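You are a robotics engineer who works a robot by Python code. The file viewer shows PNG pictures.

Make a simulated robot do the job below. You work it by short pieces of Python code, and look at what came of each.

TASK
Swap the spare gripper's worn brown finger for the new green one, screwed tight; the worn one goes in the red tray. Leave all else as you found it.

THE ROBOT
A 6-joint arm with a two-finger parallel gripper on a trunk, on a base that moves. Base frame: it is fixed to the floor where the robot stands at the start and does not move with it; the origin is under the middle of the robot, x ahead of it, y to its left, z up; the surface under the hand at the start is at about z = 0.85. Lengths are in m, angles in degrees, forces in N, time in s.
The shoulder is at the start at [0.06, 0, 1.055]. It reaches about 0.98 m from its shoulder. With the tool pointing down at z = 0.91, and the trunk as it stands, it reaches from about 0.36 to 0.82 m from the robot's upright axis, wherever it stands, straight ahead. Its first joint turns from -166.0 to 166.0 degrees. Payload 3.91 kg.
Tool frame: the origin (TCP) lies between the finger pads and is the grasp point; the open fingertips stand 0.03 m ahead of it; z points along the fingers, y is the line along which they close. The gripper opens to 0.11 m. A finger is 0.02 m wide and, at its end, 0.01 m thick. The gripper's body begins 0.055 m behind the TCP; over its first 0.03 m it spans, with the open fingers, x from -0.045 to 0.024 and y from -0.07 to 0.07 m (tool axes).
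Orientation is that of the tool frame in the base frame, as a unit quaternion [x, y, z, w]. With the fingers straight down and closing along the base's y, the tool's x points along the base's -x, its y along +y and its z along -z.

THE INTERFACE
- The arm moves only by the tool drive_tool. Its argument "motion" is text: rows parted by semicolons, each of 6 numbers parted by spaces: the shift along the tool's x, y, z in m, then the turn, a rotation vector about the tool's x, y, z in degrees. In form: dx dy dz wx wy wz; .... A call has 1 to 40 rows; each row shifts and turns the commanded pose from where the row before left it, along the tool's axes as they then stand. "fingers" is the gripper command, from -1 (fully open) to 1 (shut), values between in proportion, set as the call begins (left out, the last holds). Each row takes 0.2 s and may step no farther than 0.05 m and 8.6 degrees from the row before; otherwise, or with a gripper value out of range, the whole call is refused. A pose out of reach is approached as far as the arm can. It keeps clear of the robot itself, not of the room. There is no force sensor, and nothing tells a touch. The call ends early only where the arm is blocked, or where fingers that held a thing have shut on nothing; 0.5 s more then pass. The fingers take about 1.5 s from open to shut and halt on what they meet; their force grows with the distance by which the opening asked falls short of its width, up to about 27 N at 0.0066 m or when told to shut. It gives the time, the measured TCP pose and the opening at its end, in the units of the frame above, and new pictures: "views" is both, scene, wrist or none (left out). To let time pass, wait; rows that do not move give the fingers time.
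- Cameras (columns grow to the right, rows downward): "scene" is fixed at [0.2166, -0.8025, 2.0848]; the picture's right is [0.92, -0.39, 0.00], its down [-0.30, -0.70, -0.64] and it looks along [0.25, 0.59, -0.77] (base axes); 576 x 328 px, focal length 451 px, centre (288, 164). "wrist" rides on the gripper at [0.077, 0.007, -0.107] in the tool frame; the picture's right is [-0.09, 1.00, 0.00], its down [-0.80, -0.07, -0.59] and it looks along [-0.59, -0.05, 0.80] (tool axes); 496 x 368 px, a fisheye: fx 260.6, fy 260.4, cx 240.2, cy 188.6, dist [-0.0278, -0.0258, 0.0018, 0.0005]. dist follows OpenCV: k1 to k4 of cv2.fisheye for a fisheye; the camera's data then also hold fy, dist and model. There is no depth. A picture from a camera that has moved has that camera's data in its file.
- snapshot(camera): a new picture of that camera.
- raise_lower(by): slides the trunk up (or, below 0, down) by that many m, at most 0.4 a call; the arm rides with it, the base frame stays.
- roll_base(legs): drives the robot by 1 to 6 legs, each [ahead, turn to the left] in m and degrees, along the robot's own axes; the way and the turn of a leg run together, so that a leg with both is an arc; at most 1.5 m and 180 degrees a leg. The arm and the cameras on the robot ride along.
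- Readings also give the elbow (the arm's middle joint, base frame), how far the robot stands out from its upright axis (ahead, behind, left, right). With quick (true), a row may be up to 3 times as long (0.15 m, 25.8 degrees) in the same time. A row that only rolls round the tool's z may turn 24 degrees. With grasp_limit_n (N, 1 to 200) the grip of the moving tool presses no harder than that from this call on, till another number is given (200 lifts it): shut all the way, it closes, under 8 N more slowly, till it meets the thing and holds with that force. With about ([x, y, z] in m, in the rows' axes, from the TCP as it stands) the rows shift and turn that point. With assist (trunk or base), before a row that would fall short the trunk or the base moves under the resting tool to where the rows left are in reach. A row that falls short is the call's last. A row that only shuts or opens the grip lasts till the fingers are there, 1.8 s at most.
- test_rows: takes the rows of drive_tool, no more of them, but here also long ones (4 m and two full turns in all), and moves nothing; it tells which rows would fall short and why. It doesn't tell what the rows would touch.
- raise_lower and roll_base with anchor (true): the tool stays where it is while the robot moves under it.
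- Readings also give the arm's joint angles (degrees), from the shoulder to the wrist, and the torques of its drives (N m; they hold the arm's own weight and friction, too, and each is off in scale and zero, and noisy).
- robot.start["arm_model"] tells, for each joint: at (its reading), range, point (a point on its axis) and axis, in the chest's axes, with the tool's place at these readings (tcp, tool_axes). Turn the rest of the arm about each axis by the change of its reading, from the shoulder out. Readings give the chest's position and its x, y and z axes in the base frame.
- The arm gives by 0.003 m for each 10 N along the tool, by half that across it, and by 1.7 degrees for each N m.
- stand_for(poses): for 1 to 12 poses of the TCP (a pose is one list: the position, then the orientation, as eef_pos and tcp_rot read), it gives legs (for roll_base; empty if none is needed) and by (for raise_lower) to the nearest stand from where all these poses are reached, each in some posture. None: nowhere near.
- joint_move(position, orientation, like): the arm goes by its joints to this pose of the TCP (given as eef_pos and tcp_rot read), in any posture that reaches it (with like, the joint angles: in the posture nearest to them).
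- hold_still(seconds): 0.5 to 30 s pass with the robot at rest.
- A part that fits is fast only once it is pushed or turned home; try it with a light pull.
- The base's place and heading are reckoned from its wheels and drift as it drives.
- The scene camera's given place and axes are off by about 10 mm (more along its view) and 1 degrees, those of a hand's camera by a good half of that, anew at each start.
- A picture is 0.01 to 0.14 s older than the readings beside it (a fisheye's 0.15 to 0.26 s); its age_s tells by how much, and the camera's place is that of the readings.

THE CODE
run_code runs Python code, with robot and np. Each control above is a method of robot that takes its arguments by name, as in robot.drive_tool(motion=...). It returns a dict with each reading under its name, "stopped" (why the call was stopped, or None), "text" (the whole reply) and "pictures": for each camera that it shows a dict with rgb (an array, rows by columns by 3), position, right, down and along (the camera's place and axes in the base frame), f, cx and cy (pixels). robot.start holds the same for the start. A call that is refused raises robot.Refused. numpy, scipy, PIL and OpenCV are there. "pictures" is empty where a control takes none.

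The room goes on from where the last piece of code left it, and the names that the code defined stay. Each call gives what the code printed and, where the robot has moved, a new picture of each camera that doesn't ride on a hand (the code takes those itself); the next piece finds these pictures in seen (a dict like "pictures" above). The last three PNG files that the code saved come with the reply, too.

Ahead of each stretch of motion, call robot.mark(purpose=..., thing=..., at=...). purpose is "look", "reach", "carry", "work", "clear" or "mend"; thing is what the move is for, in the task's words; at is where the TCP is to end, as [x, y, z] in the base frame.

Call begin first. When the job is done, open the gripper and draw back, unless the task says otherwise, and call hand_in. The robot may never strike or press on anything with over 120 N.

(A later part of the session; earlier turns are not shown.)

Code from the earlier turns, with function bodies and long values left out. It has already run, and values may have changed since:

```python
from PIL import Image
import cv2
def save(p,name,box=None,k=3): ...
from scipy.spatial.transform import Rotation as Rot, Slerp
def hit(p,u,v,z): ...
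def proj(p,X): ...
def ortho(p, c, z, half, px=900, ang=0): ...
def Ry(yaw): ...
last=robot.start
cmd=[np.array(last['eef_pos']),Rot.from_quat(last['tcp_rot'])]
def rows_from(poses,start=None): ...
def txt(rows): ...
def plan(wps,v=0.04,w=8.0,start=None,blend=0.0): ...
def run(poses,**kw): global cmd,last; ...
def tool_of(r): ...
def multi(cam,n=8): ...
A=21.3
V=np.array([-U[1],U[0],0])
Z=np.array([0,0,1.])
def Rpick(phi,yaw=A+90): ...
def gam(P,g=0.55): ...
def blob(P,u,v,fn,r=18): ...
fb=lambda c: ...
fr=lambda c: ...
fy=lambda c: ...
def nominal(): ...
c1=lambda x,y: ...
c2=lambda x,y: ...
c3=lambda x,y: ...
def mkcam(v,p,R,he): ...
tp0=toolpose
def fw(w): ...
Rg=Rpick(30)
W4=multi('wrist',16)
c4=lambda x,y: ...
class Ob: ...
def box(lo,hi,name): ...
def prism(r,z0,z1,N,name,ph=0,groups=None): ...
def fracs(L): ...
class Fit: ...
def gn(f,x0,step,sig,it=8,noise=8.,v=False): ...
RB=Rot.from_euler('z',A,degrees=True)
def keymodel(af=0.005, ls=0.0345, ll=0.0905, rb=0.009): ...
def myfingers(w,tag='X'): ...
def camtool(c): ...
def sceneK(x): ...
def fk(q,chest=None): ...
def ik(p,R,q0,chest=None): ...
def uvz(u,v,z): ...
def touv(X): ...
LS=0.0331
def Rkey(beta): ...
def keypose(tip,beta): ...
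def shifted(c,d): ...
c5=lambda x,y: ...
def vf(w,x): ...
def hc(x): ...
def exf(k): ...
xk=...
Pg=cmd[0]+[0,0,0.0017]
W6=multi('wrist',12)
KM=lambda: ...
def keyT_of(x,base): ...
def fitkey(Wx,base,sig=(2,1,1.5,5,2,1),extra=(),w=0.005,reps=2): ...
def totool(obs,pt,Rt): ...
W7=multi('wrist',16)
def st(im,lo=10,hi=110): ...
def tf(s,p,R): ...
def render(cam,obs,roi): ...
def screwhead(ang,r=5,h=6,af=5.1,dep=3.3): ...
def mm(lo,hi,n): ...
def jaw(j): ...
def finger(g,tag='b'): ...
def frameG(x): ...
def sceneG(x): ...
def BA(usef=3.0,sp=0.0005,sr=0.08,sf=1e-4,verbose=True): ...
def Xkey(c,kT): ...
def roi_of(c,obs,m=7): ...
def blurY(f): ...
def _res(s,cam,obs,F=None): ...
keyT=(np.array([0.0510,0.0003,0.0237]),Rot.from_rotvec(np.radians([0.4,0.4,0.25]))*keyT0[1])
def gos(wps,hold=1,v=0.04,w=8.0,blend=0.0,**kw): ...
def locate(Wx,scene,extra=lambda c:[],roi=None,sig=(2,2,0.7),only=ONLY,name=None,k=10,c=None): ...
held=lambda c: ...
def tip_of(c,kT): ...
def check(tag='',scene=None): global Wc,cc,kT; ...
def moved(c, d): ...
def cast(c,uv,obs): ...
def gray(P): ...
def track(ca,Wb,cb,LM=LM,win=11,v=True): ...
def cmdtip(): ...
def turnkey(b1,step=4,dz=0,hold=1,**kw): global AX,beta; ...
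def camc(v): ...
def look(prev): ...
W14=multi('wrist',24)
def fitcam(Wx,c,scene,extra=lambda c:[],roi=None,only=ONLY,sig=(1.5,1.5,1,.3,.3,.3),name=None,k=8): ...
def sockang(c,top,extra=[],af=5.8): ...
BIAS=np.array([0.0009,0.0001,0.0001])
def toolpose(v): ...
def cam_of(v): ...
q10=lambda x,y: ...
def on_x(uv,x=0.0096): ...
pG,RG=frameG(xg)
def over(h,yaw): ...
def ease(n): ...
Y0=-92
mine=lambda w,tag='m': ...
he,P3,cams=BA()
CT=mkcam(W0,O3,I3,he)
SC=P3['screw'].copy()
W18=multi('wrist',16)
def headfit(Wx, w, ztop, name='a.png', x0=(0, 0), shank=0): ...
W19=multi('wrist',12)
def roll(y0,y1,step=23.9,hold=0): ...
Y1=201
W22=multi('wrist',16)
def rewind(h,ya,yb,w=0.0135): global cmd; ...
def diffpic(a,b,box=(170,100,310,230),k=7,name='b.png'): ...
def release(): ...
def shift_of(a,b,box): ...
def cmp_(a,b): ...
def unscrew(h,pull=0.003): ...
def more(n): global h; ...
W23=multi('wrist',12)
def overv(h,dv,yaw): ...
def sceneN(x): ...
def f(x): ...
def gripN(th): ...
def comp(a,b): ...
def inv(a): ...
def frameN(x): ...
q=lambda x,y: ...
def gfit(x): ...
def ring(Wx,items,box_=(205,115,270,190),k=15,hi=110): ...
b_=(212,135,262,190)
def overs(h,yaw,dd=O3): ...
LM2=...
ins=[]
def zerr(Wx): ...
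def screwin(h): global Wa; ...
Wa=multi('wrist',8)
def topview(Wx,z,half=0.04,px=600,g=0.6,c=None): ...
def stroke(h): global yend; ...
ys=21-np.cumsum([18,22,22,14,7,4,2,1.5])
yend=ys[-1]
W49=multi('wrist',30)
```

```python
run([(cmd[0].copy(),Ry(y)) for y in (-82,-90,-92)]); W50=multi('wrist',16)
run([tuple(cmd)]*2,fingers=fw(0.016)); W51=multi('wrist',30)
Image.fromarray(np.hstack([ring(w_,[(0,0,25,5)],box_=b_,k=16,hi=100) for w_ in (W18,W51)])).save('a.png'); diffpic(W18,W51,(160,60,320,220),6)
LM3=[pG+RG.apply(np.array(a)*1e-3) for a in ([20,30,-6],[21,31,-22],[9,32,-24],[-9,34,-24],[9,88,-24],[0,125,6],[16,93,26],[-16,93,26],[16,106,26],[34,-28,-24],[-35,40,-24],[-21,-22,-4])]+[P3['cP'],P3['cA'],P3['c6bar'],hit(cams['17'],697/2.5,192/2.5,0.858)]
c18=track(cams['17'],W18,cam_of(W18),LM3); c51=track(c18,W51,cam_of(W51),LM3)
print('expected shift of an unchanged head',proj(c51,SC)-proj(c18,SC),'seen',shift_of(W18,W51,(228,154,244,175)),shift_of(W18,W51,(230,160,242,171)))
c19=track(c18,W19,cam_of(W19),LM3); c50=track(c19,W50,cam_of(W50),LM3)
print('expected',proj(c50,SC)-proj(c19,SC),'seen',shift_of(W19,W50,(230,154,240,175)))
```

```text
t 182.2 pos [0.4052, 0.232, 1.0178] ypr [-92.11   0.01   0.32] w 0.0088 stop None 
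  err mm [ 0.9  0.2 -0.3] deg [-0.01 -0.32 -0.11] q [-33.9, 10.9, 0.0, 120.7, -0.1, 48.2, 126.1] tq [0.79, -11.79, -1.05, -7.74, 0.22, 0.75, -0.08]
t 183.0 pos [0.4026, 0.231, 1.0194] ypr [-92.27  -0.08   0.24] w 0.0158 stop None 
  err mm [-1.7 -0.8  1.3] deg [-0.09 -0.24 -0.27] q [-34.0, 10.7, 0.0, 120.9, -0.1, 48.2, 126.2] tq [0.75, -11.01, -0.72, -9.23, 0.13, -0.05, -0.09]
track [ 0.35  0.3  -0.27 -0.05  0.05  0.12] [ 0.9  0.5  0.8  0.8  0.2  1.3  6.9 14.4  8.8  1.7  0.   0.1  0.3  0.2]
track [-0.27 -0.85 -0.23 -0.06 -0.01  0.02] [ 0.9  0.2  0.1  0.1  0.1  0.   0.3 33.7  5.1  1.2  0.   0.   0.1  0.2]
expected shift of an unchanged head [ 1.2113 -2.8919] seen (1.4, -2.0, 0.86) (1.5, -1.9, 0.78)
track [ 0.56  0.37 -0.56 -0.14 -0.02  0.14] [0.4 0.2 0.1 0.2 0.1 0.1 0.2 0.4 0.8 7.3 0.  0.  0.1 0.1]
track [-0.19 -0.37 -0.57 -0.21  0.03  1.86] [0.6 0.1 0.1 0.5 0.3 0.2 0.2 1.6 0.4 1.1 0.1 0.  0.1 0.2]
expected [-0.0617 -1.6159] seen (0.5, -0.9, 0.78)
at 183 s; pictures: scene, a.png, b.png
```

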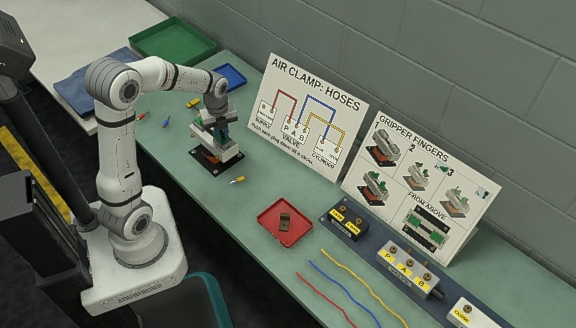

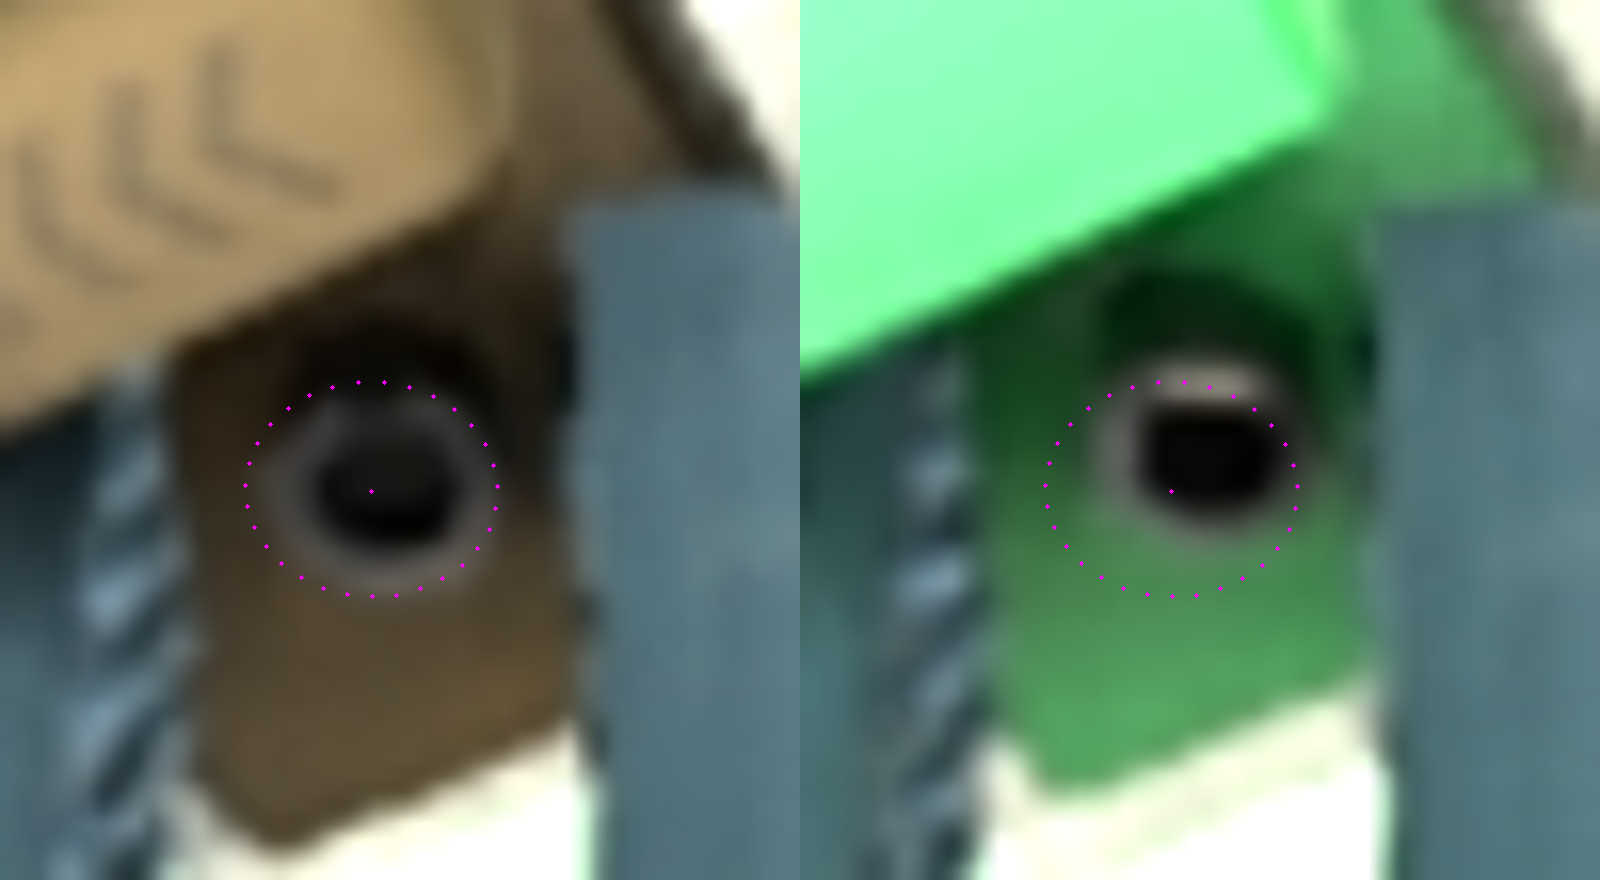

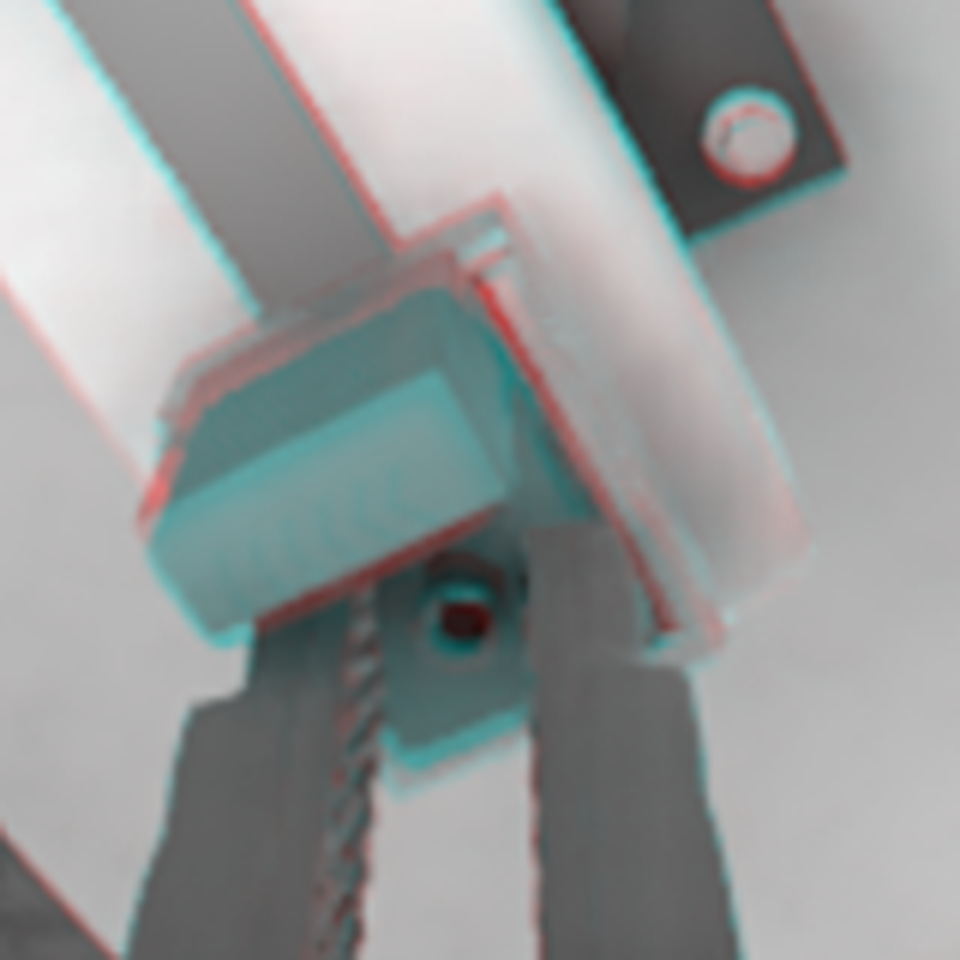

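```python
cmd[0]=cmd[0]-uvz(0.0008,0.0006,0)
up=over(0.0315,Y0); n=13
run([over(0.017,Y0),up]+[(up[0],Ry(Y0+(Y1-Y0)*i/n)) for i in range(1,n+1)]+[over(0.029,Y1),over(0.017,Y1),over(0.0057,Y1),over(0.0017,Y1),over(0.0017,Y1)],fingers=fw(0.0128))
Wa=multi('wrist',24)
Image.fromarray(np.hstack([ring(w_,[(0,0,25.5,5)],box_=b_,k=11,hi=80) for w_ in (W22,ins[-1][0],Wa)])).save('a.png')
c22=cam_of(W22)
for w_ in (ins[-2][0],ins[-1][0],Wa):
    c=track(c22,w_,cam_of(w_),LM2,13,v=False); print('expected',proj(c,SC)-proj(c22,SC),'seen',shift_of(W22,w_,(229,155,241,174)))
cmp_(ins[-2][0],Wa); cmp_(ins[-1][0],Wa)
```

```text
t 187.1 pos [0.4062, 0.2315, 1.0187] ypr [-159.02   -0.13    0.09] w 0.0129 stop None 
  err mm [ 1.9 -0.3  0.6] deg [-0.13  0.09 -0.02] q [-34.0, 11.2, 0.0, 120.4, -0.2, 48.5, -166.8] tq [-0.03, -11.6, -0.9, -8.71, 0.11, -0.02, -0.03]
expected [-0.1626 -2.2844] seen (-0.3, -1.6, 0.92)
expected [-0.5064 -1.7789] seen (-1.5, -1.9, 0.89)
expected [ 0.071  -1.0454] seen (0.5, -2.0, 0.91)
head (0.4, -0.2, 0.98) slot (0.3, 0.8, 0.98) jaw (-0.2, 0.9, 0.99) far edge (2.0, 0.9, 0.98)
head (1.0, 0.1, 0.97) slot (0.5, 0.5, 0.97) jaw (0.1, 0.7, 0.98) far edge (1.8, 0.6, 0.99)
at 187 s; pictures: scene, a.png
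```

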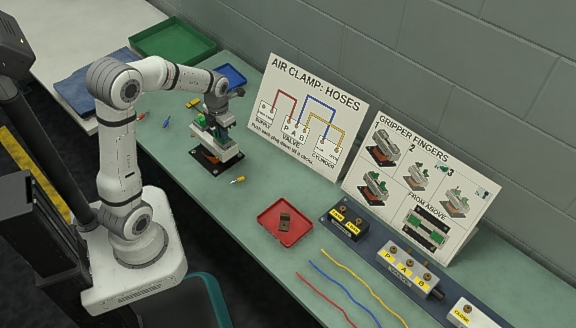

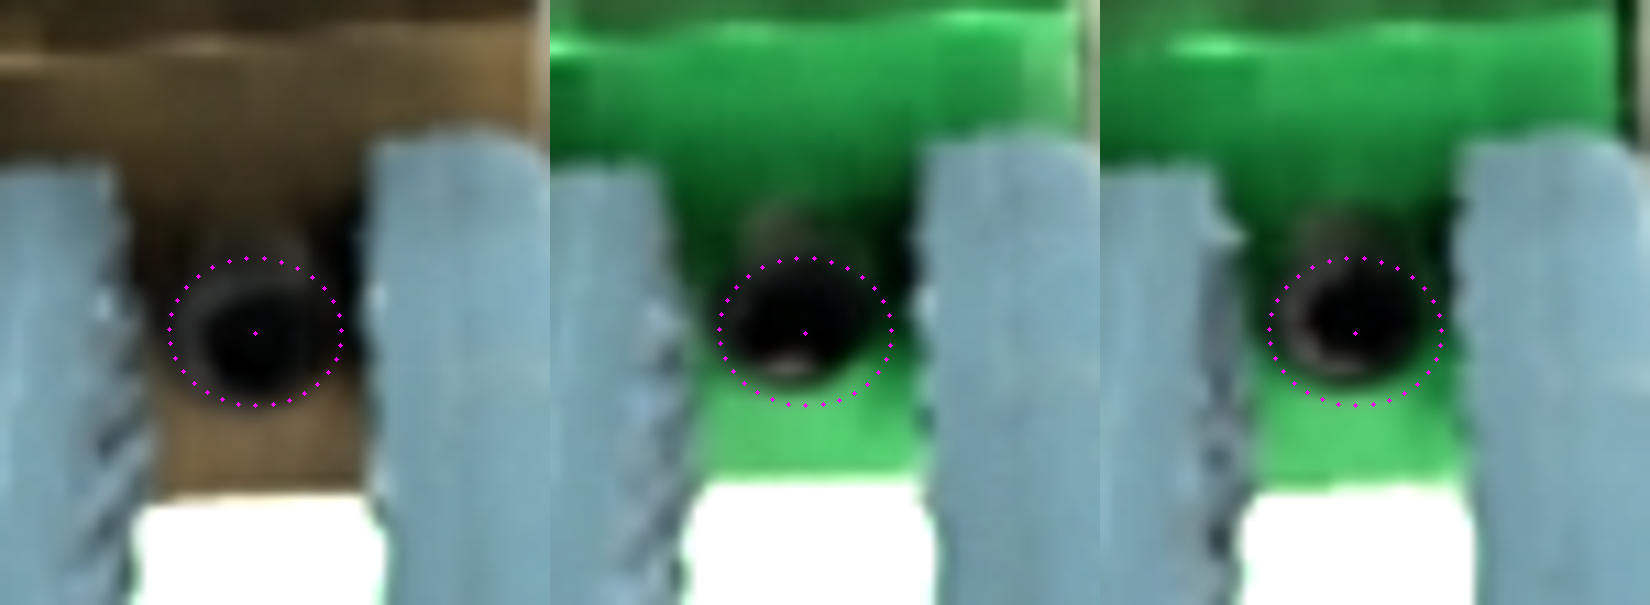

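```python
run([over(0.0013,Y1)],fingers=1)
y=Y1; pics=[]
for k in range(2):
    ys=y-np.cumsum([18,22,22,14,7,4,2,1]); run([(cmd[0].copy(),Ry(a)) for a in ys]); y=ys[-1]; pics.append(multi('wrist',16))
    if last['joint torques'][6]>0.06: break
Image.fromarray(np.hstack([topview(w_,0) for w_ in [Wa]+pics])).save('a.png')
```

```text
t 187.9 pos [0.4061, 0.2316, 1.0187] ypr [-159.02   -0.02    0.11] w 0.0092 stop None 
  err mm [ 1.8 -0.2  1. ] deg [-0.11 -0.02 -0.02] q [-34.0, 11.2, 0.0, 120.4, -0.2, 48.5, -166.8] tq [0.67, -11.46, -1.04, -8.96, -0.11, -0.01, -0.02]
t 189.8 pos [0.406, 0.2317, 1.0186] ypr [111.1   0.    0. ] w 0.0086 stop None 
  err mm [ 1.7 -0.1  0.9] deg [-0.  -0.   0.1] q [-34.0, 11.2, 0.0, 120.4, 0.0, 48.4, -77.2] tq [0.78, -10.74, -0.99, -8.54, 0.06, -0.23, 0.08]
at 190 s; pictures: scene, a.png
```

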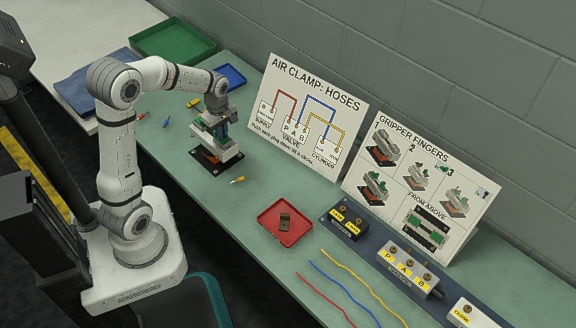

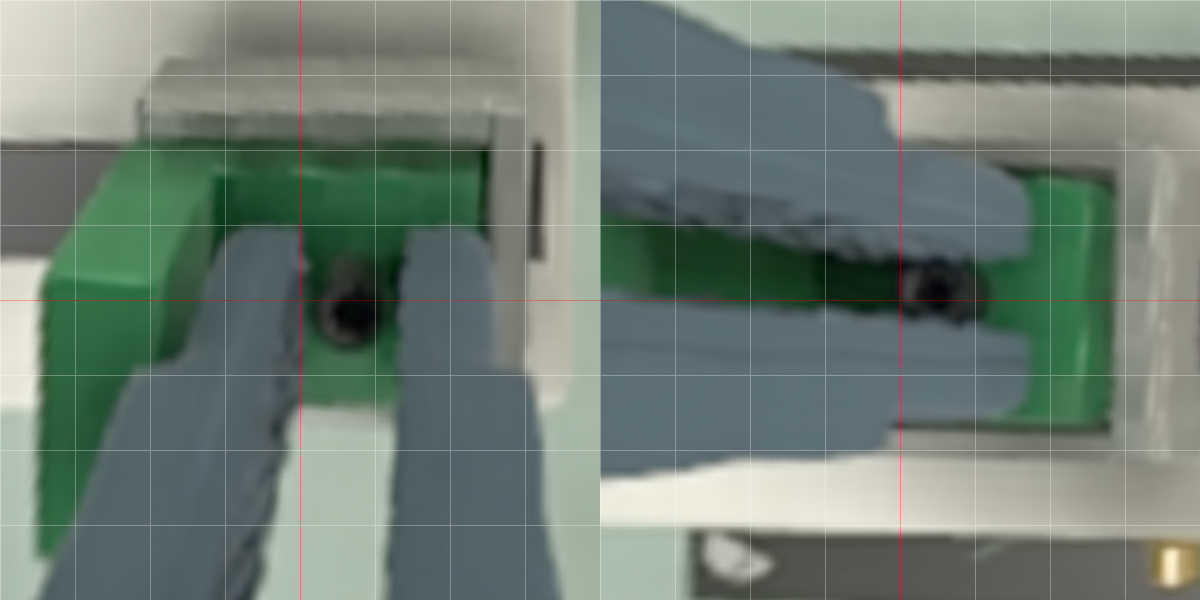

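```python
ys=y-np.cumsum([7,7,4,2]); run([(cmd[0].copy(),Ry(a)) for a in ys]); y=ys[-1]; pics.append(multi('wrist',16))
if last['joint torques'][6]>0.03:
    robot.mark(purpose='clear',thing='screw of the new green finger',at=over(0.035,y)[0].tolist())
    run([tuple(cmd)],fingers=fw(0.016)); gos([over(0.02,y),over(0.036,y)],v=0.016)
    W52=multi('wrist',40); save(gam(W52),'a.png',(190,90,290,190),9)
    Image.fromarray(st(ortho(cam_of(W52),SC,SC[2],0.01,700,A),5,90)).save('b.png')
```

```text
t 190.8 pos [0.406, 0.2317, 1.0186] ypr [90.97 -0.16 -0.16] w 0.0091 stop None 
  err mm [ 1.7 -0.1  0.9] deg [ 0.16 -0.16 -0.03] q [-33.9, 11.1, 0.0, 120.5, 0.1, 48.3, -57.1] tq [1.4, -11.01, -1.07, -7.89, 0.02, 0.37, -0.01]
at 191 s; pictures: scene
```

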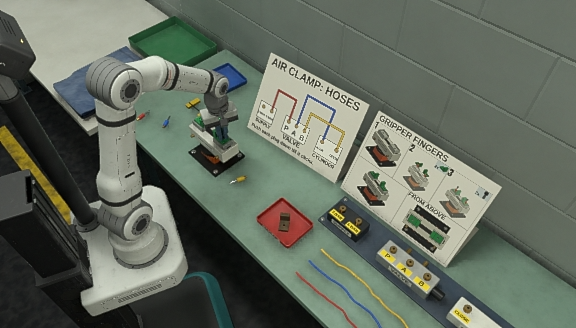

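```python
pics[-1]=multi('wrist',40)
Image.fromarray(np.hstack([ring(w_,[],box_=(220,148,252,180),k=18,hi=70) for w_ in [Wa]+pics])).save('b.png')
Image.fromarray(np.hstack([st(ortho(cam_of(w_),SC,SC[2],0.008,450,A),0,70) for w_ in [W51,Wa]+pics])).save('a.png')
```

```text
at 191 s; pictures: b.png, a.png
```

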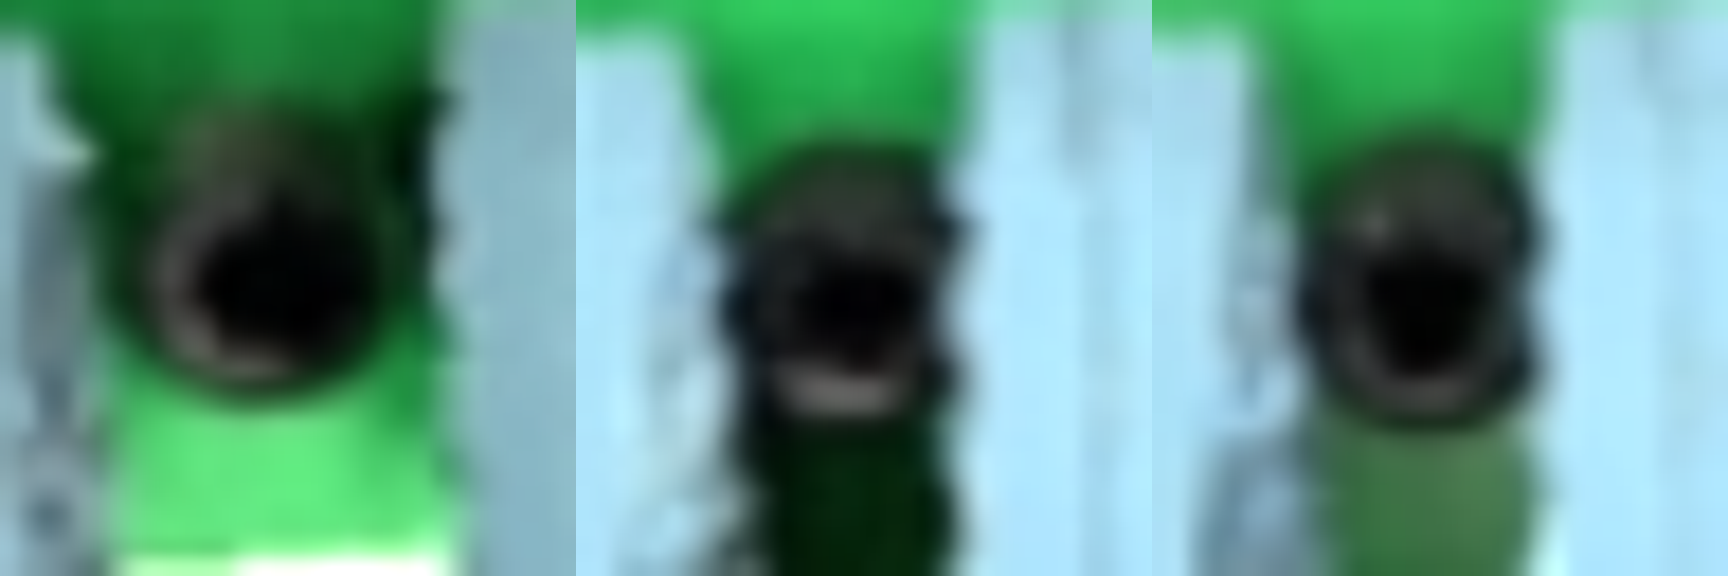

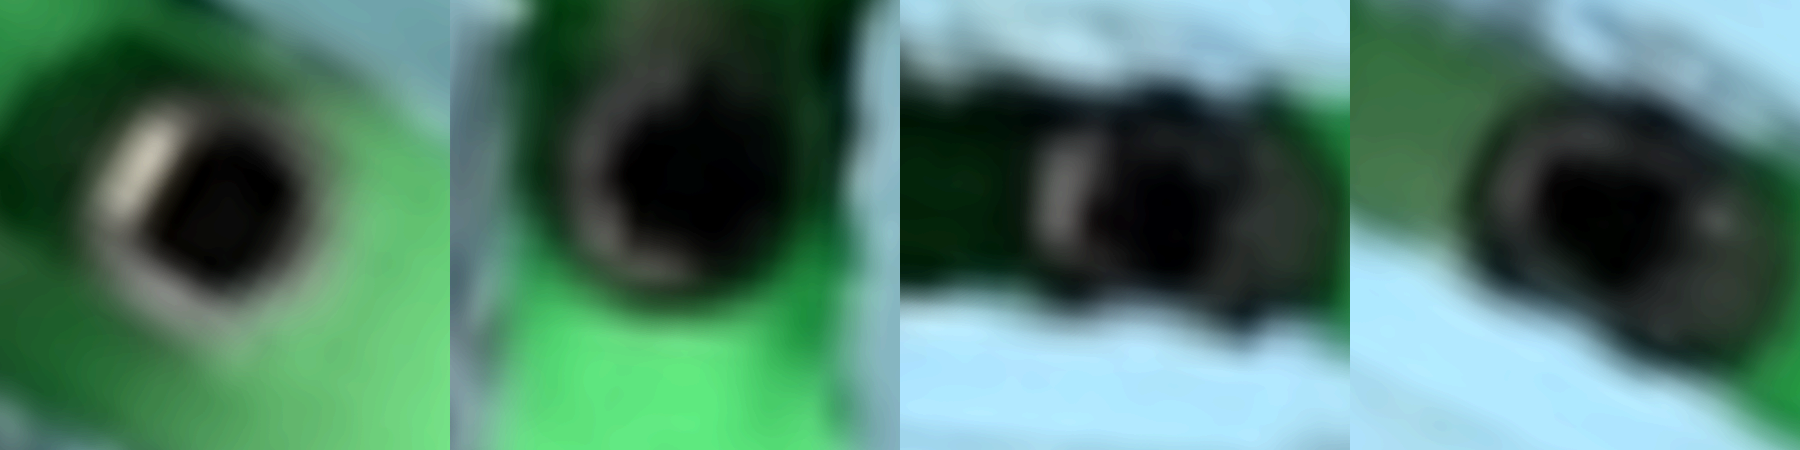

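```python
ys=y-np.cumsum([12,20,20,10,5,2,1]); run([(cmd[0].copy(),Ry(a)) for a in ys]); y=ys[-1]
robot.mark(purpose='clear',thing='screw of the new green finger',at=over(0.04,y)[0].tolist())
run([tuple(cmd)],fingers=fw(0.0135)); gos([over(0.02,y),over(0.045,y)],v=0.018)
W52=multi('wrist',40); save(gam(W52),'a.png',(190,90,300,190),9)
Image.fromarray(np.hstack([st(ortho(cam_of(W52),SC,SC[2],0.01,600,A),5,90),topview(W52,0)])).save('b.png')
```

```text
t 192.7 pos [0.4044, 0.2322, 1.0181] ypr [20.87 -0.07 -0.25] w 0.009 stop None 
  err mm [0.1 0.4 0.4] deg [-0.2  -0.15 -0.13] q [-34.0, 11.1, 0.0, 120.5, -0.1, 48.4, 13.3] tq [0.3, -10.83, -0.88, -8.71, -0.01, -0.13, -0.05]
t 193.4 pos [0.4045, 0.2321, 1.0181] ypr [20.87 -0.07 -0.25] w 0.0138 stop None 
  err mm [0.2 0.3 0.4] deg [-0.2  -0.15 -0.13] q [-34.0, 11.1, 0.0, 120.5, -0.1, 48.4, 13.4] tq [0.31, -11.28, -0.78, -8.92, 0.18, -0.05, -0.03]
t 194.7 pos [0.405, 0.2319, 1.0611] ypr [20.87 -0.07 -0.25] w 0.0138 stop None 
  err mm [ 0.7  0.1 -0.3] deg [-0.2  -0.15 -0.13] q [-34.0, 7.6, 0.0, 117.2, -0.1, 55.2, 13.2] tq [0.88, -10.46, -0.74, -9.71, 0.08, 0.03, -0.09]
at 195 s; pictures: scene, a.png, b.png
```

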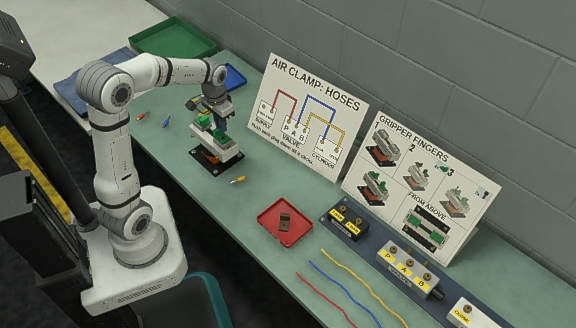

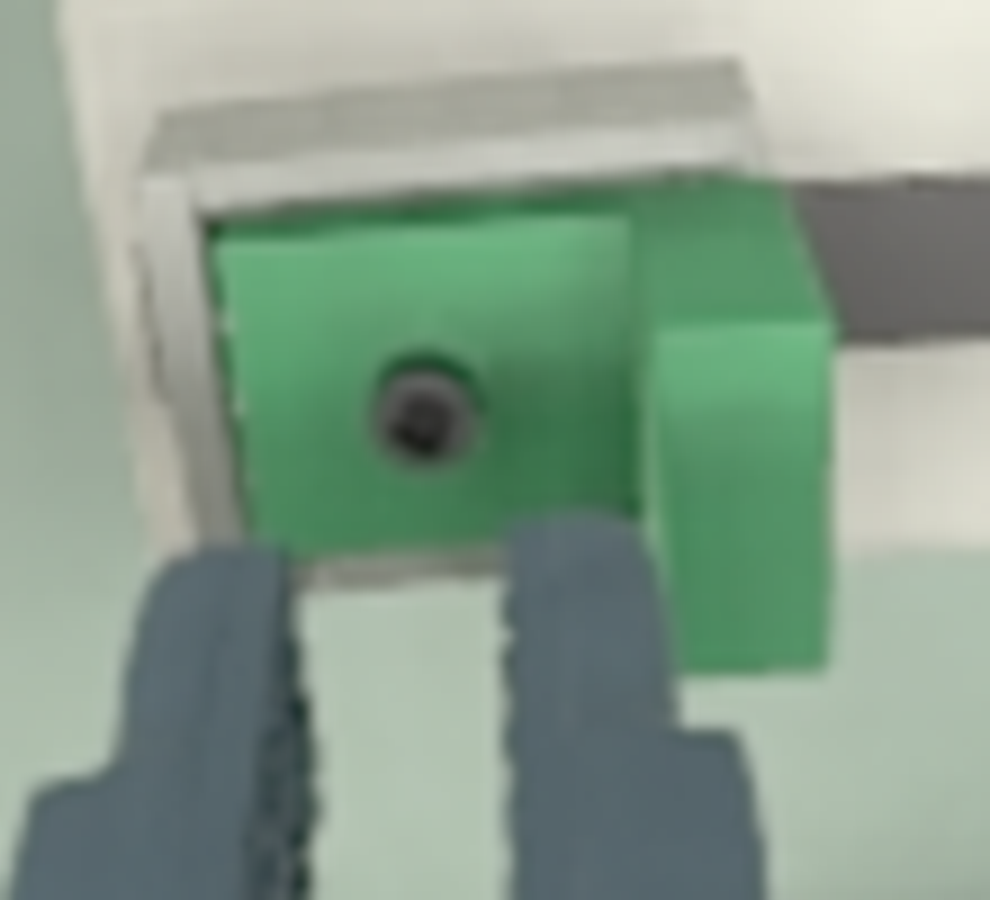

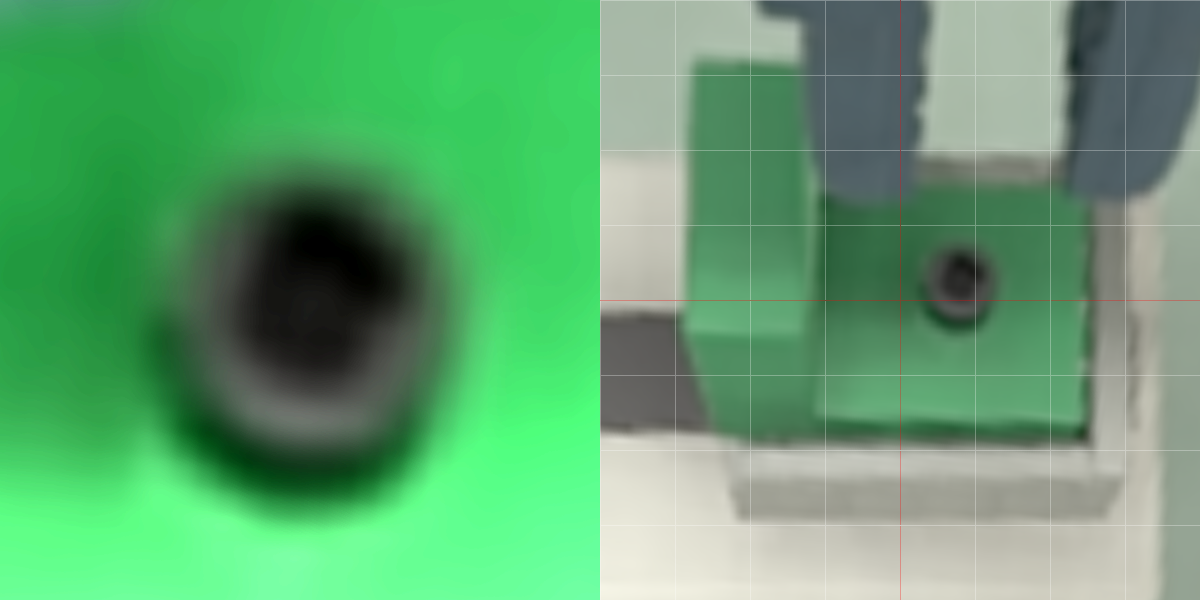

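```python
robot.mark(purpose='reach',thing='hex key',at=Pg.tolist())
pre=(Pg+Z*0.001-Rg.apply([0,0,0.035]),Rg); sl=Slerp([0,1],Rot.concatenate([cmd[1],Rg]))
ps=plan([(uvz(0.49,0.20,1.075),sl(0.3)),(uvz(0.515,0.355,1.03),sl(0.68)),pre],v=0.04,w=8.4,blend=1.0)
print(robot.test_rows(motion=txt(rows_from(ps)))['text'])
run(ps+[pre],fingers=fw(0.0138)); W53=multi('wrist',16)
diffpic(W4,W53,(170,55,300,215),6)
def keyonrest(Wx,w):
    c=cam_of(Wx)
    def sc(x):
        a=xk.copy(); a[:3]+=[x[0],x[1],0]; b=a.copy(); b[:2]+=x[2:4]; b[3]+=x[4]
        return sceneK(b)[:-2]+sceneK(a)[-2:]
    x=np.zeros(5)
    for rep in range(3):
        F=Fit(Wx,c,sc(x)+mine(w,'X')(c),cell=30 if rep==0 else 14,band=4); x,sd,rm=gn(lambda x:F.res(c,sc(x)),x,0.3,3,it=6)
    Image.fromarray(F.pic(7)).save('a.png'); a=xk.copy(); a[:2]+=x[:2]+x[2:4]; a[3]+=x[4]
    g=uvz(*a[:3]*1e-3)+(RB*Rot.from_euler('z',a[3],degrees=True)).apply([0,0.05,0]); pt,Rt=camtool(c)
    print(x.round(2),rm,'grip point in tool',Rt.inv().apply(g-pt)*1e3); return g,a[3]
xk[:3]=[548.6,326.8,862.5]
g0=keyonrest(W4,0.018); g1=keyonrest(W53,0.0138); print(g0,g1)
```

```text
every row is in reach
t 197.9 pos [0.3481, 0.5417, 0.9139] ypr [111.36  -0.07 -29.71] w 0.0138 stop None 
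  err mm [ 0.9  0.3 -0.2] deg [-0.04  0.3   0.06] q [-69.0, 37.4, 0.0, 102.5, -50.5, 28.4, 0.4] tq [1.08, -19.58, -0.64, -8.21, -0.08, 0.01, -0.03]
[-0.61  0.88 -0.03 -0.1   0.11] 4.900876547332248 grip point in tool [ 0.0047  2.0346 58.2706]
[ 0.45  0.34  1.77 -0.45 -0.36] 4.312989324575663 grip point in tool [ 1.2673 -0.4306 59.5976]
(array([0.3735, 0.5509, 0.8625]), np.float64(-0.1027178176069832)) (array([0.3768, 0.5512, 0.8625]), np.float64(-0.5709458665734843))
at 198 s; pictures: scene, b.png, a.png
```

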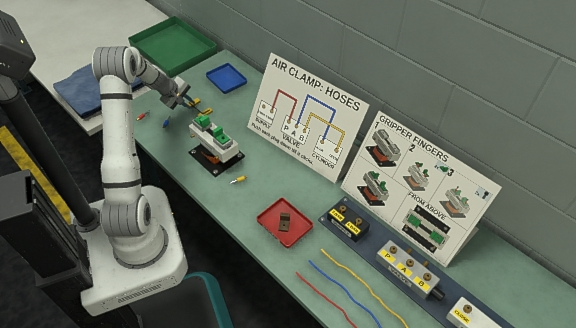

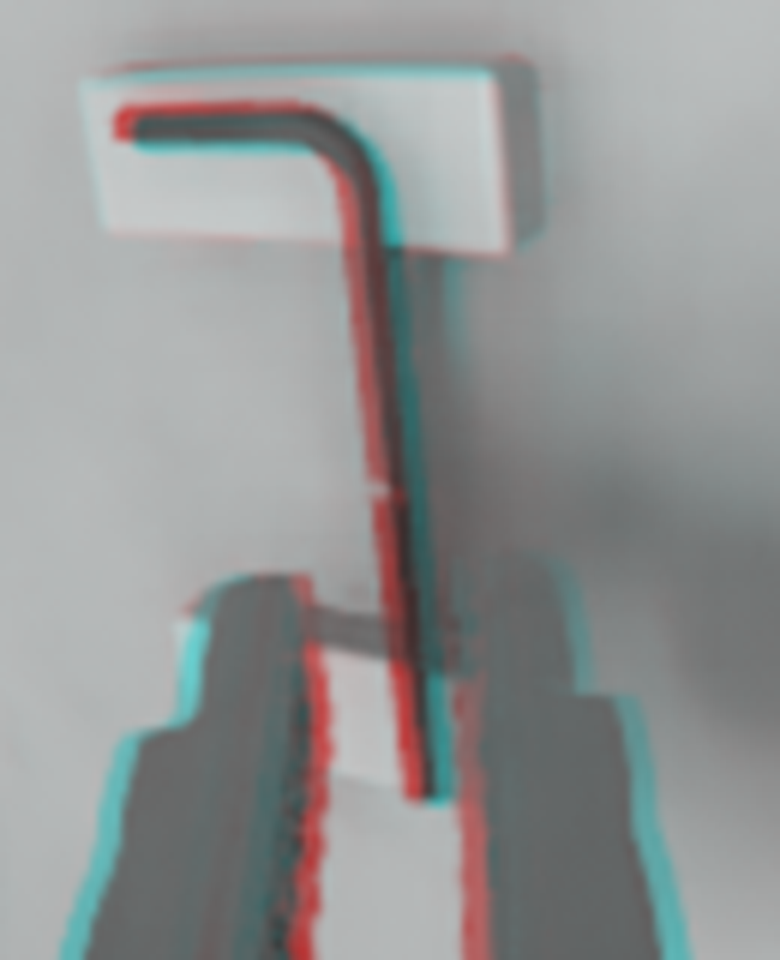

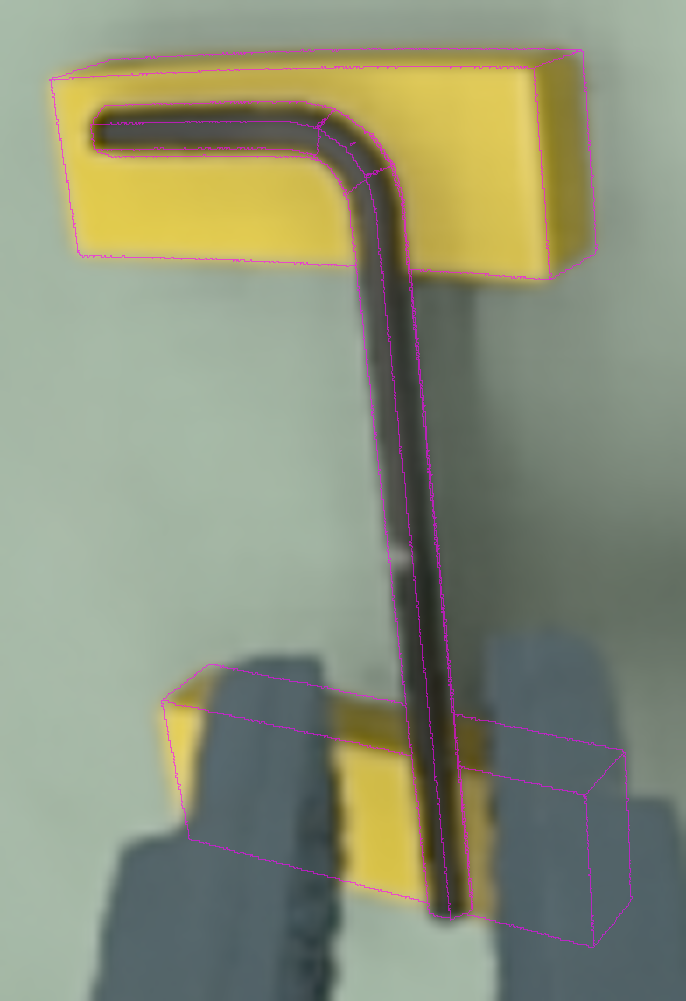

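```python
Pg2=cmd[0]+Rg.apply([0.0003,-0.0007,0.0357]); print(Pg2-Pg)
gos([(Pg2+Z*0.0014,Rg)],v=0.012,fingers=fw(0.0105))
run([(Pg2+Z*0.001,Rg),(Pg2+Z*0.0003,Rg),(Pg2,Rg)],fingers=1)
W54=multi('wrist',16); pt,Rt=camtool(cam_of(W54))
kT,F=fitkey(W54,keyT,sig=(2,.5,1.5,3,1,1),extra=totool(sceneK(xk)[-2:],pt,Rt)); print(kT[0])
pt,Rt=camtool(cam_of(W6)); kT6,F=fitkey(W6,keyT,sig=(2,.5,1.5,3,1,1),extra=totool(sceneK(xk)[-2:],pt,Rt)); print(kT6[0])
diffpic(W6,W54,(150,60,280,220),6)
```

```text
[0.001  0.0001 0.0007]
t 199.0 pos [0.3666, 0.5495, 0.8849] ypr [111.36  -0.07 -29.71] w 0.0106 stop None 
  err mm [ 2.1  1.6 -0.1] deg [-0.04  0.3   0.06] q [-67.6, 41.6, 0.0, 100.0, -53.1, 26.6, 2.2] tq [1.07, -20.35, -0.82, -8.39, -0.26, -0.06, 0.01]
t 200.1 pos [0.3667, 0.5494, 0.8853] ypr [111.37  -0.13 -29.8 ] w 0.0042 stop None 
  err mm [2.2 1.5 1.7] deg [0.05 0.24 0.07] q [-67.6, 41.6, 0.0, 100.0, -53.2, 26.6, 2.3] tq [0.29, -17.83, -0.62, -7.58, -0.11, 0.01, -0.03]
key fit [ 0.8277  0.3104 -0.0652 -0.1645 -0.4009  0.2383] [0.0472 0.0318 0.1455 0.1412 0.1593 0.0923] 3.3826500364008263
[0.0518 0.0006 0.0236]
key fit [-0.0361  0.598  -0.1719 -0.0307 -0.1823  0.3013] [0.0404 0.0282 0.1144 0.1355 0.1501 0.0902] 2.8129086472881344
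[0.051  0.0009 0.0235]
at 200 s; pictures: scene, b.png
```

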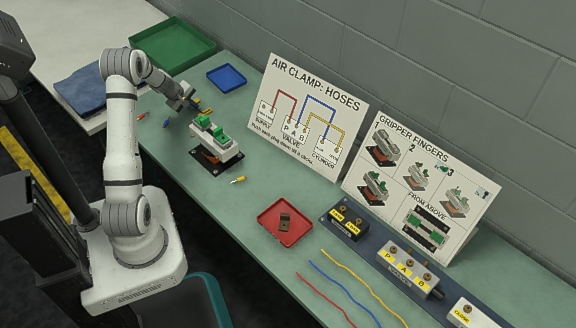

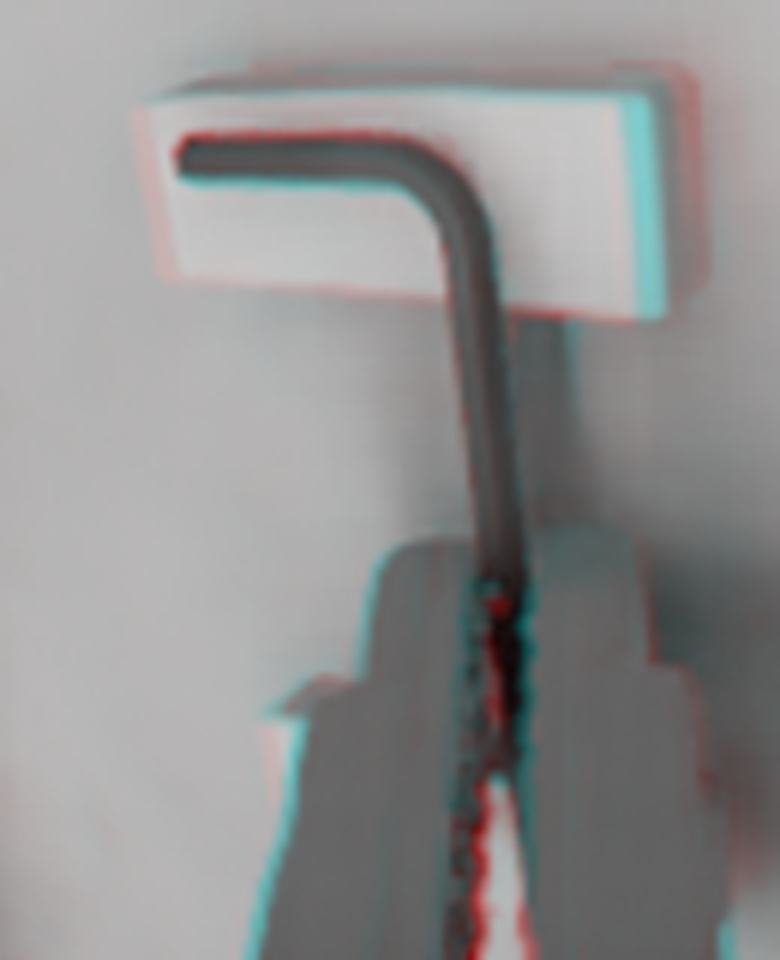

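```python
c6=cam_of(W6); g6=gray(W6); m=np.zeros_like(g6); m[15:215,30:470]=255; m[70:230,175:285]=0; m[:,:175]=0
pts_=cv2.goodFeaturesToTrack(g6,30,0.02,10,mask=m)[:,0]+.5
LM4=[P3['r1a'],P3['r1b'],P3['r1c'],P3['r1d'],P3['blue']]+[hit(c6,*uv,0.86) for uv in pts_ if W6['rgb'][int(uv[1])-8:int(uv[1])+8,int(uv[0])-8:int(uv[0])+8].max(-1).min()>5]
m[:]=0; m[60:225,45:170]=255; pts_=cv2.goodFeaturesToTrack(gray(W54),12,0.02,10,mask=m)[:,0]+.5; LM4+=[hit(c6,*uv,0.86) for uv in pts_]
c54=track(c6,W54,cam_of(W54),LM4); dv=touv(camtool(c54)[0]-camtool(c6)[0])*1e3; print(dv,touv(tp0(W54)[0]-tp0(W6)[0])*1e3)
dz=np.clip(dv[2],-1,2)*1e-3/0.866*0.7
kT,F=fitkey(W54,(keyT[0]+[0.0006,0,dz],keyT[1]),sig=(2,.5,.05,.5,.5,1),extra=totool(sceneK(xk)[-2:],*camtool(cam_of(W54))))
keyT1=keyT; keyT=(np.array([kT[0][0],0.0003,kT[0][2]]),keyT[1]); print(keyT[0])
p1,R1=keypose(SC+Z*0.022,58); sl=Slerp([0,1],Rot.concatenate([Rg,R1]))
robot.mark(purpose='carry',thing='hex key',at=keypose(SC,58)[0].tolist())
Rm=sl(0.62); pm=SC+Z*0.085+uvz(0.022,0.045,0); print('camera over screw',touv(pm+Rm.apply(CT['position'])-SC),'key tip',touv(pm+Rm.apply(keyT[0]+keyT[1].apply([LS,0,0]))-SC))
ps=plan([(Pg2+Z*0.04,Rg),(uvz(0.52,0.31,1.075),sl(0.3)),(pm+V*0.05+Z*0.012,sl(0.52)),(pm,Rm)],v=0.04,w=8,blend=0.7)
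t=robot.test_rows(motion=txt(rows_from(ps+plan([(p1,R1)],start=ps[-1]))))['text']; print(t)
if t.startswith('every'):
    run(ps+[ps[-1]]); W55=multi('wrist',40); save(W55,'a.png',None,2.5)
    Image.fromarray(np.hstack([st(ortho(c,SC,SC[2],0.01,600,A),10,110) for c in (cams['7'],cam_of(W55))])).save('b.png')
```

```text
track [-0.03  0.12 -0.06 -0.12 -0.12 -0.01] [ 0.3  0.2  0.6  0.4  0.3  0.2  0.1  0.2  0.2  0.1  0.5  0.4  0.2  0.1
  0.3 59.6  1.6  0.7]
[2.0738 0.2353 1.4294] [0.8862 0.9552 2.1749]
key fit [-0.0734  0.1865  0.0044  0.4664  0.0847  0.2886] [0.0346 0.0274 0.0469 0.1263 0.1424 0.0867] 3.4779480742255173
[0.0515 0.0003 0.0249]
camera over screw [ 0.0265 -0.0605  0.1844] key tip [ 0.013  -0.0004  0.0298]
every row is in reach
t 203.2 pos [0.4097, 0.2848, 1.0771] ypr [90.96 -6.63 26.05] w 0.0041 stop None 
  err mm [ 0.2  2.3 -0.3] deg [ 0.04 -0.15 -0.03] q [-30.9, 20.5, 0.0, 100.1, 18.3, 80.2, -68.0] tq [0.61, -14.74, -0.77, -8.93, 0.45, 0.52, -0.08]
at 203 s; pictures: scene, a.png, b.png
```

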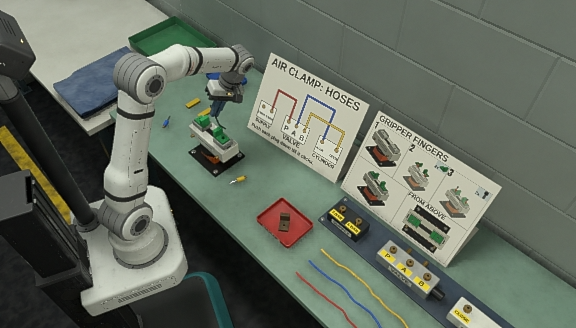

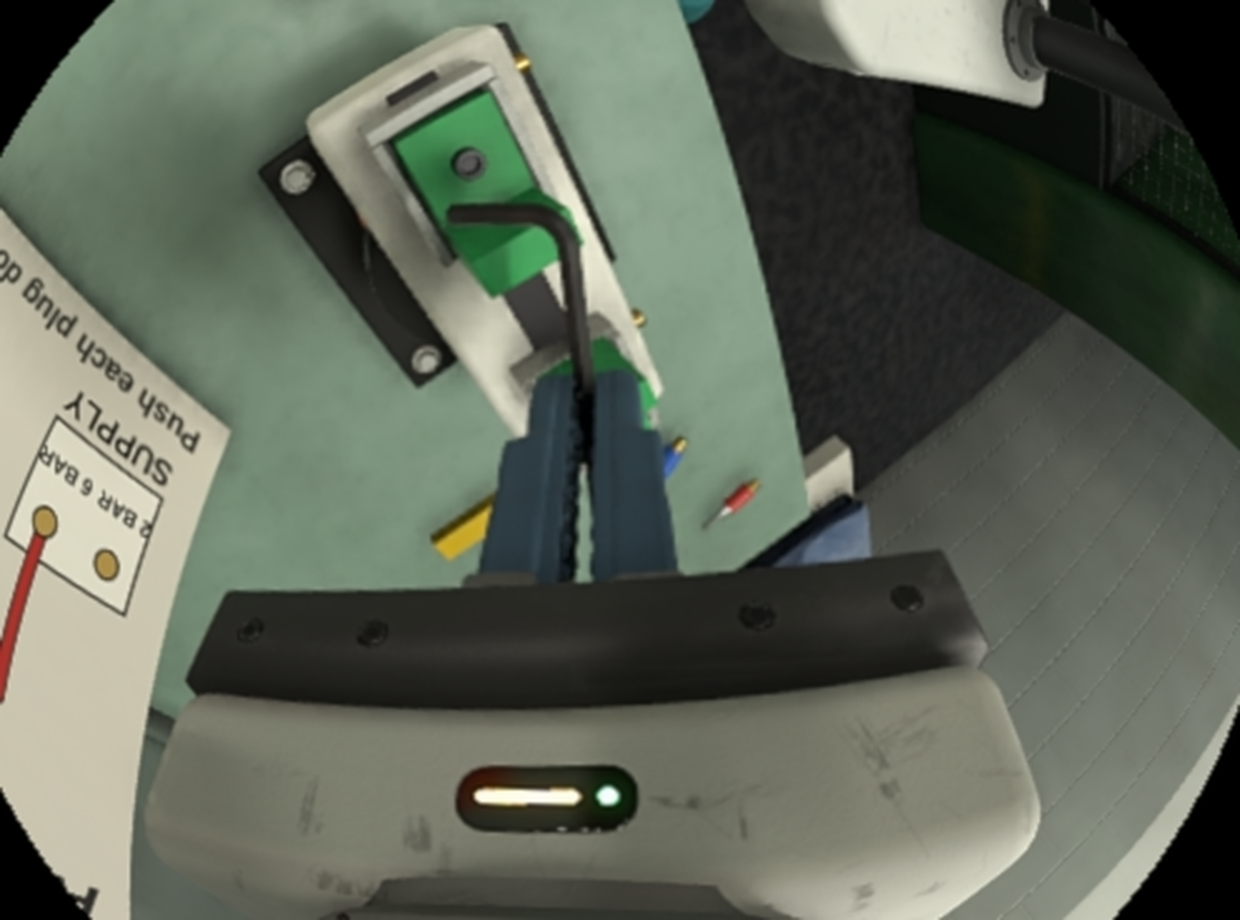

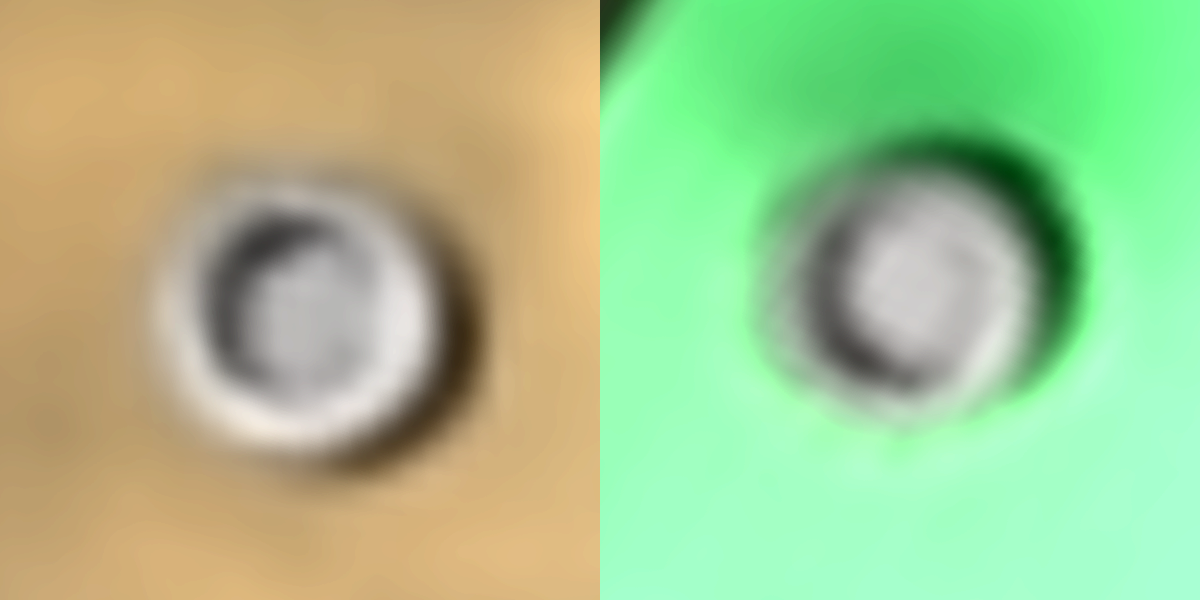

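```python
def sockfit(Wx,c,a0s=(-20,0,20),extra=[]):
    best=[]
    for a0 in a0s:
        ob=lambda x:[screwhead(x[2],af=x[3],dep=x[4]).tf(SC+uvz(x[0]*1e-3,x[1]*1e-3,0),RB)]+extra
        x=np.array([0,0,a0,5.8,3.])
        for rep in range(2):
            F=Fit(Wx,c,ob(x),roi=roi_of(c,ob(x)[:1]),cell=100,band=2,wc=0.4); x,sd,rm=gn(lambda x:F.res(c,ob(x)),x,[.2,.2,4,.2,.3],[2,2,60,.15,.3],it=8,noise=3)
        best.append((round(rm,2),x.round(2).tolist()))
    print(sorted(best)); return sorted(best)[0][1]
sockfit(W7,cams['7']); sockfit(W14,cams['14']); sockfit(W52,cam_of(W52)); sockfit(W55,cam_of(W55))
gos([(p1-BIAS,R1)],v=0.03,w=8); W56=multi('wrist',30)
sockfit(W56,cam_of(W56)); save(gam(W56),'a.png',(120,30,280,190),7)
Image.fromarray(np.hstack([st(ortho(c,SC,SC[2],0.01,500,A),5,90) for c in (cams['14'],cam_of(W56))])).save('b.png')
```

```text
[(np.float64(3.41), [0.33, 0.82, 7.72, 5.48, 3.82]), (np.float64(3.43), [0.31, 0.81, 10.8, 5.42, 3.65]), (np.float64(3.44), [0.33, 0.83, -29.86, 5.34, 3.66])]
[(np.float64(4.06), [-0.9, 0.73, 21.54, 5.1, 2.72]), (np.float64(4.1), [-0.9, 0.76, 13.38, 5.3, 3.34]), (np.float64(4.11), [-0.9, 0.74, 24.11, 5.1, 2.86])]
[(np.float64(5.2), [0.96, 0.11, -36.63, 5.79, 3.23]), (np.float64(5.2), [0.97, 0.1, -35.86, 5.82, 3.24]), (np.float64(5.2), [0.97, 0.1, 23.83, 5.85, 3.29])]
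[(np.float64(6.95), [0.33, 1.12, 2.07, 5.41, 4.06]), (np.float64(7.09), [0.31, 1.13, 7.26, 5.25, 3.02]), (np.float64(7.13), [0.44, 1.1, -38.52, 5.21, 3.28])]
t 204.8 pos [0.4376, 0.2797, 1.0595] ypr [79.01 -0.19 60.22] w 0.0041 stop None 
  err mm [ 2.   0.9 -0.3] deg [-0.25 -0.14 -0.07] q [-24.0, 38.6, 0.0, 86.5, 31.5, 107.2, -60.8] tq [0.57, -20.5, -1.08, -8.08, 0.58, 0.89, -0.06]
[(np.float64(5.18), [-1.94, 2.08, 33.72, 6.21, 4.1]), (np.float64(5.23), [-1.93, 1.98, 7.57, 6.18, 4.02]), (np.float64(6.26), [-1.7, 1.69, -19.27, 6.64, 4.7])]
at 205 s; pictures: scene, a.png, b.png
```

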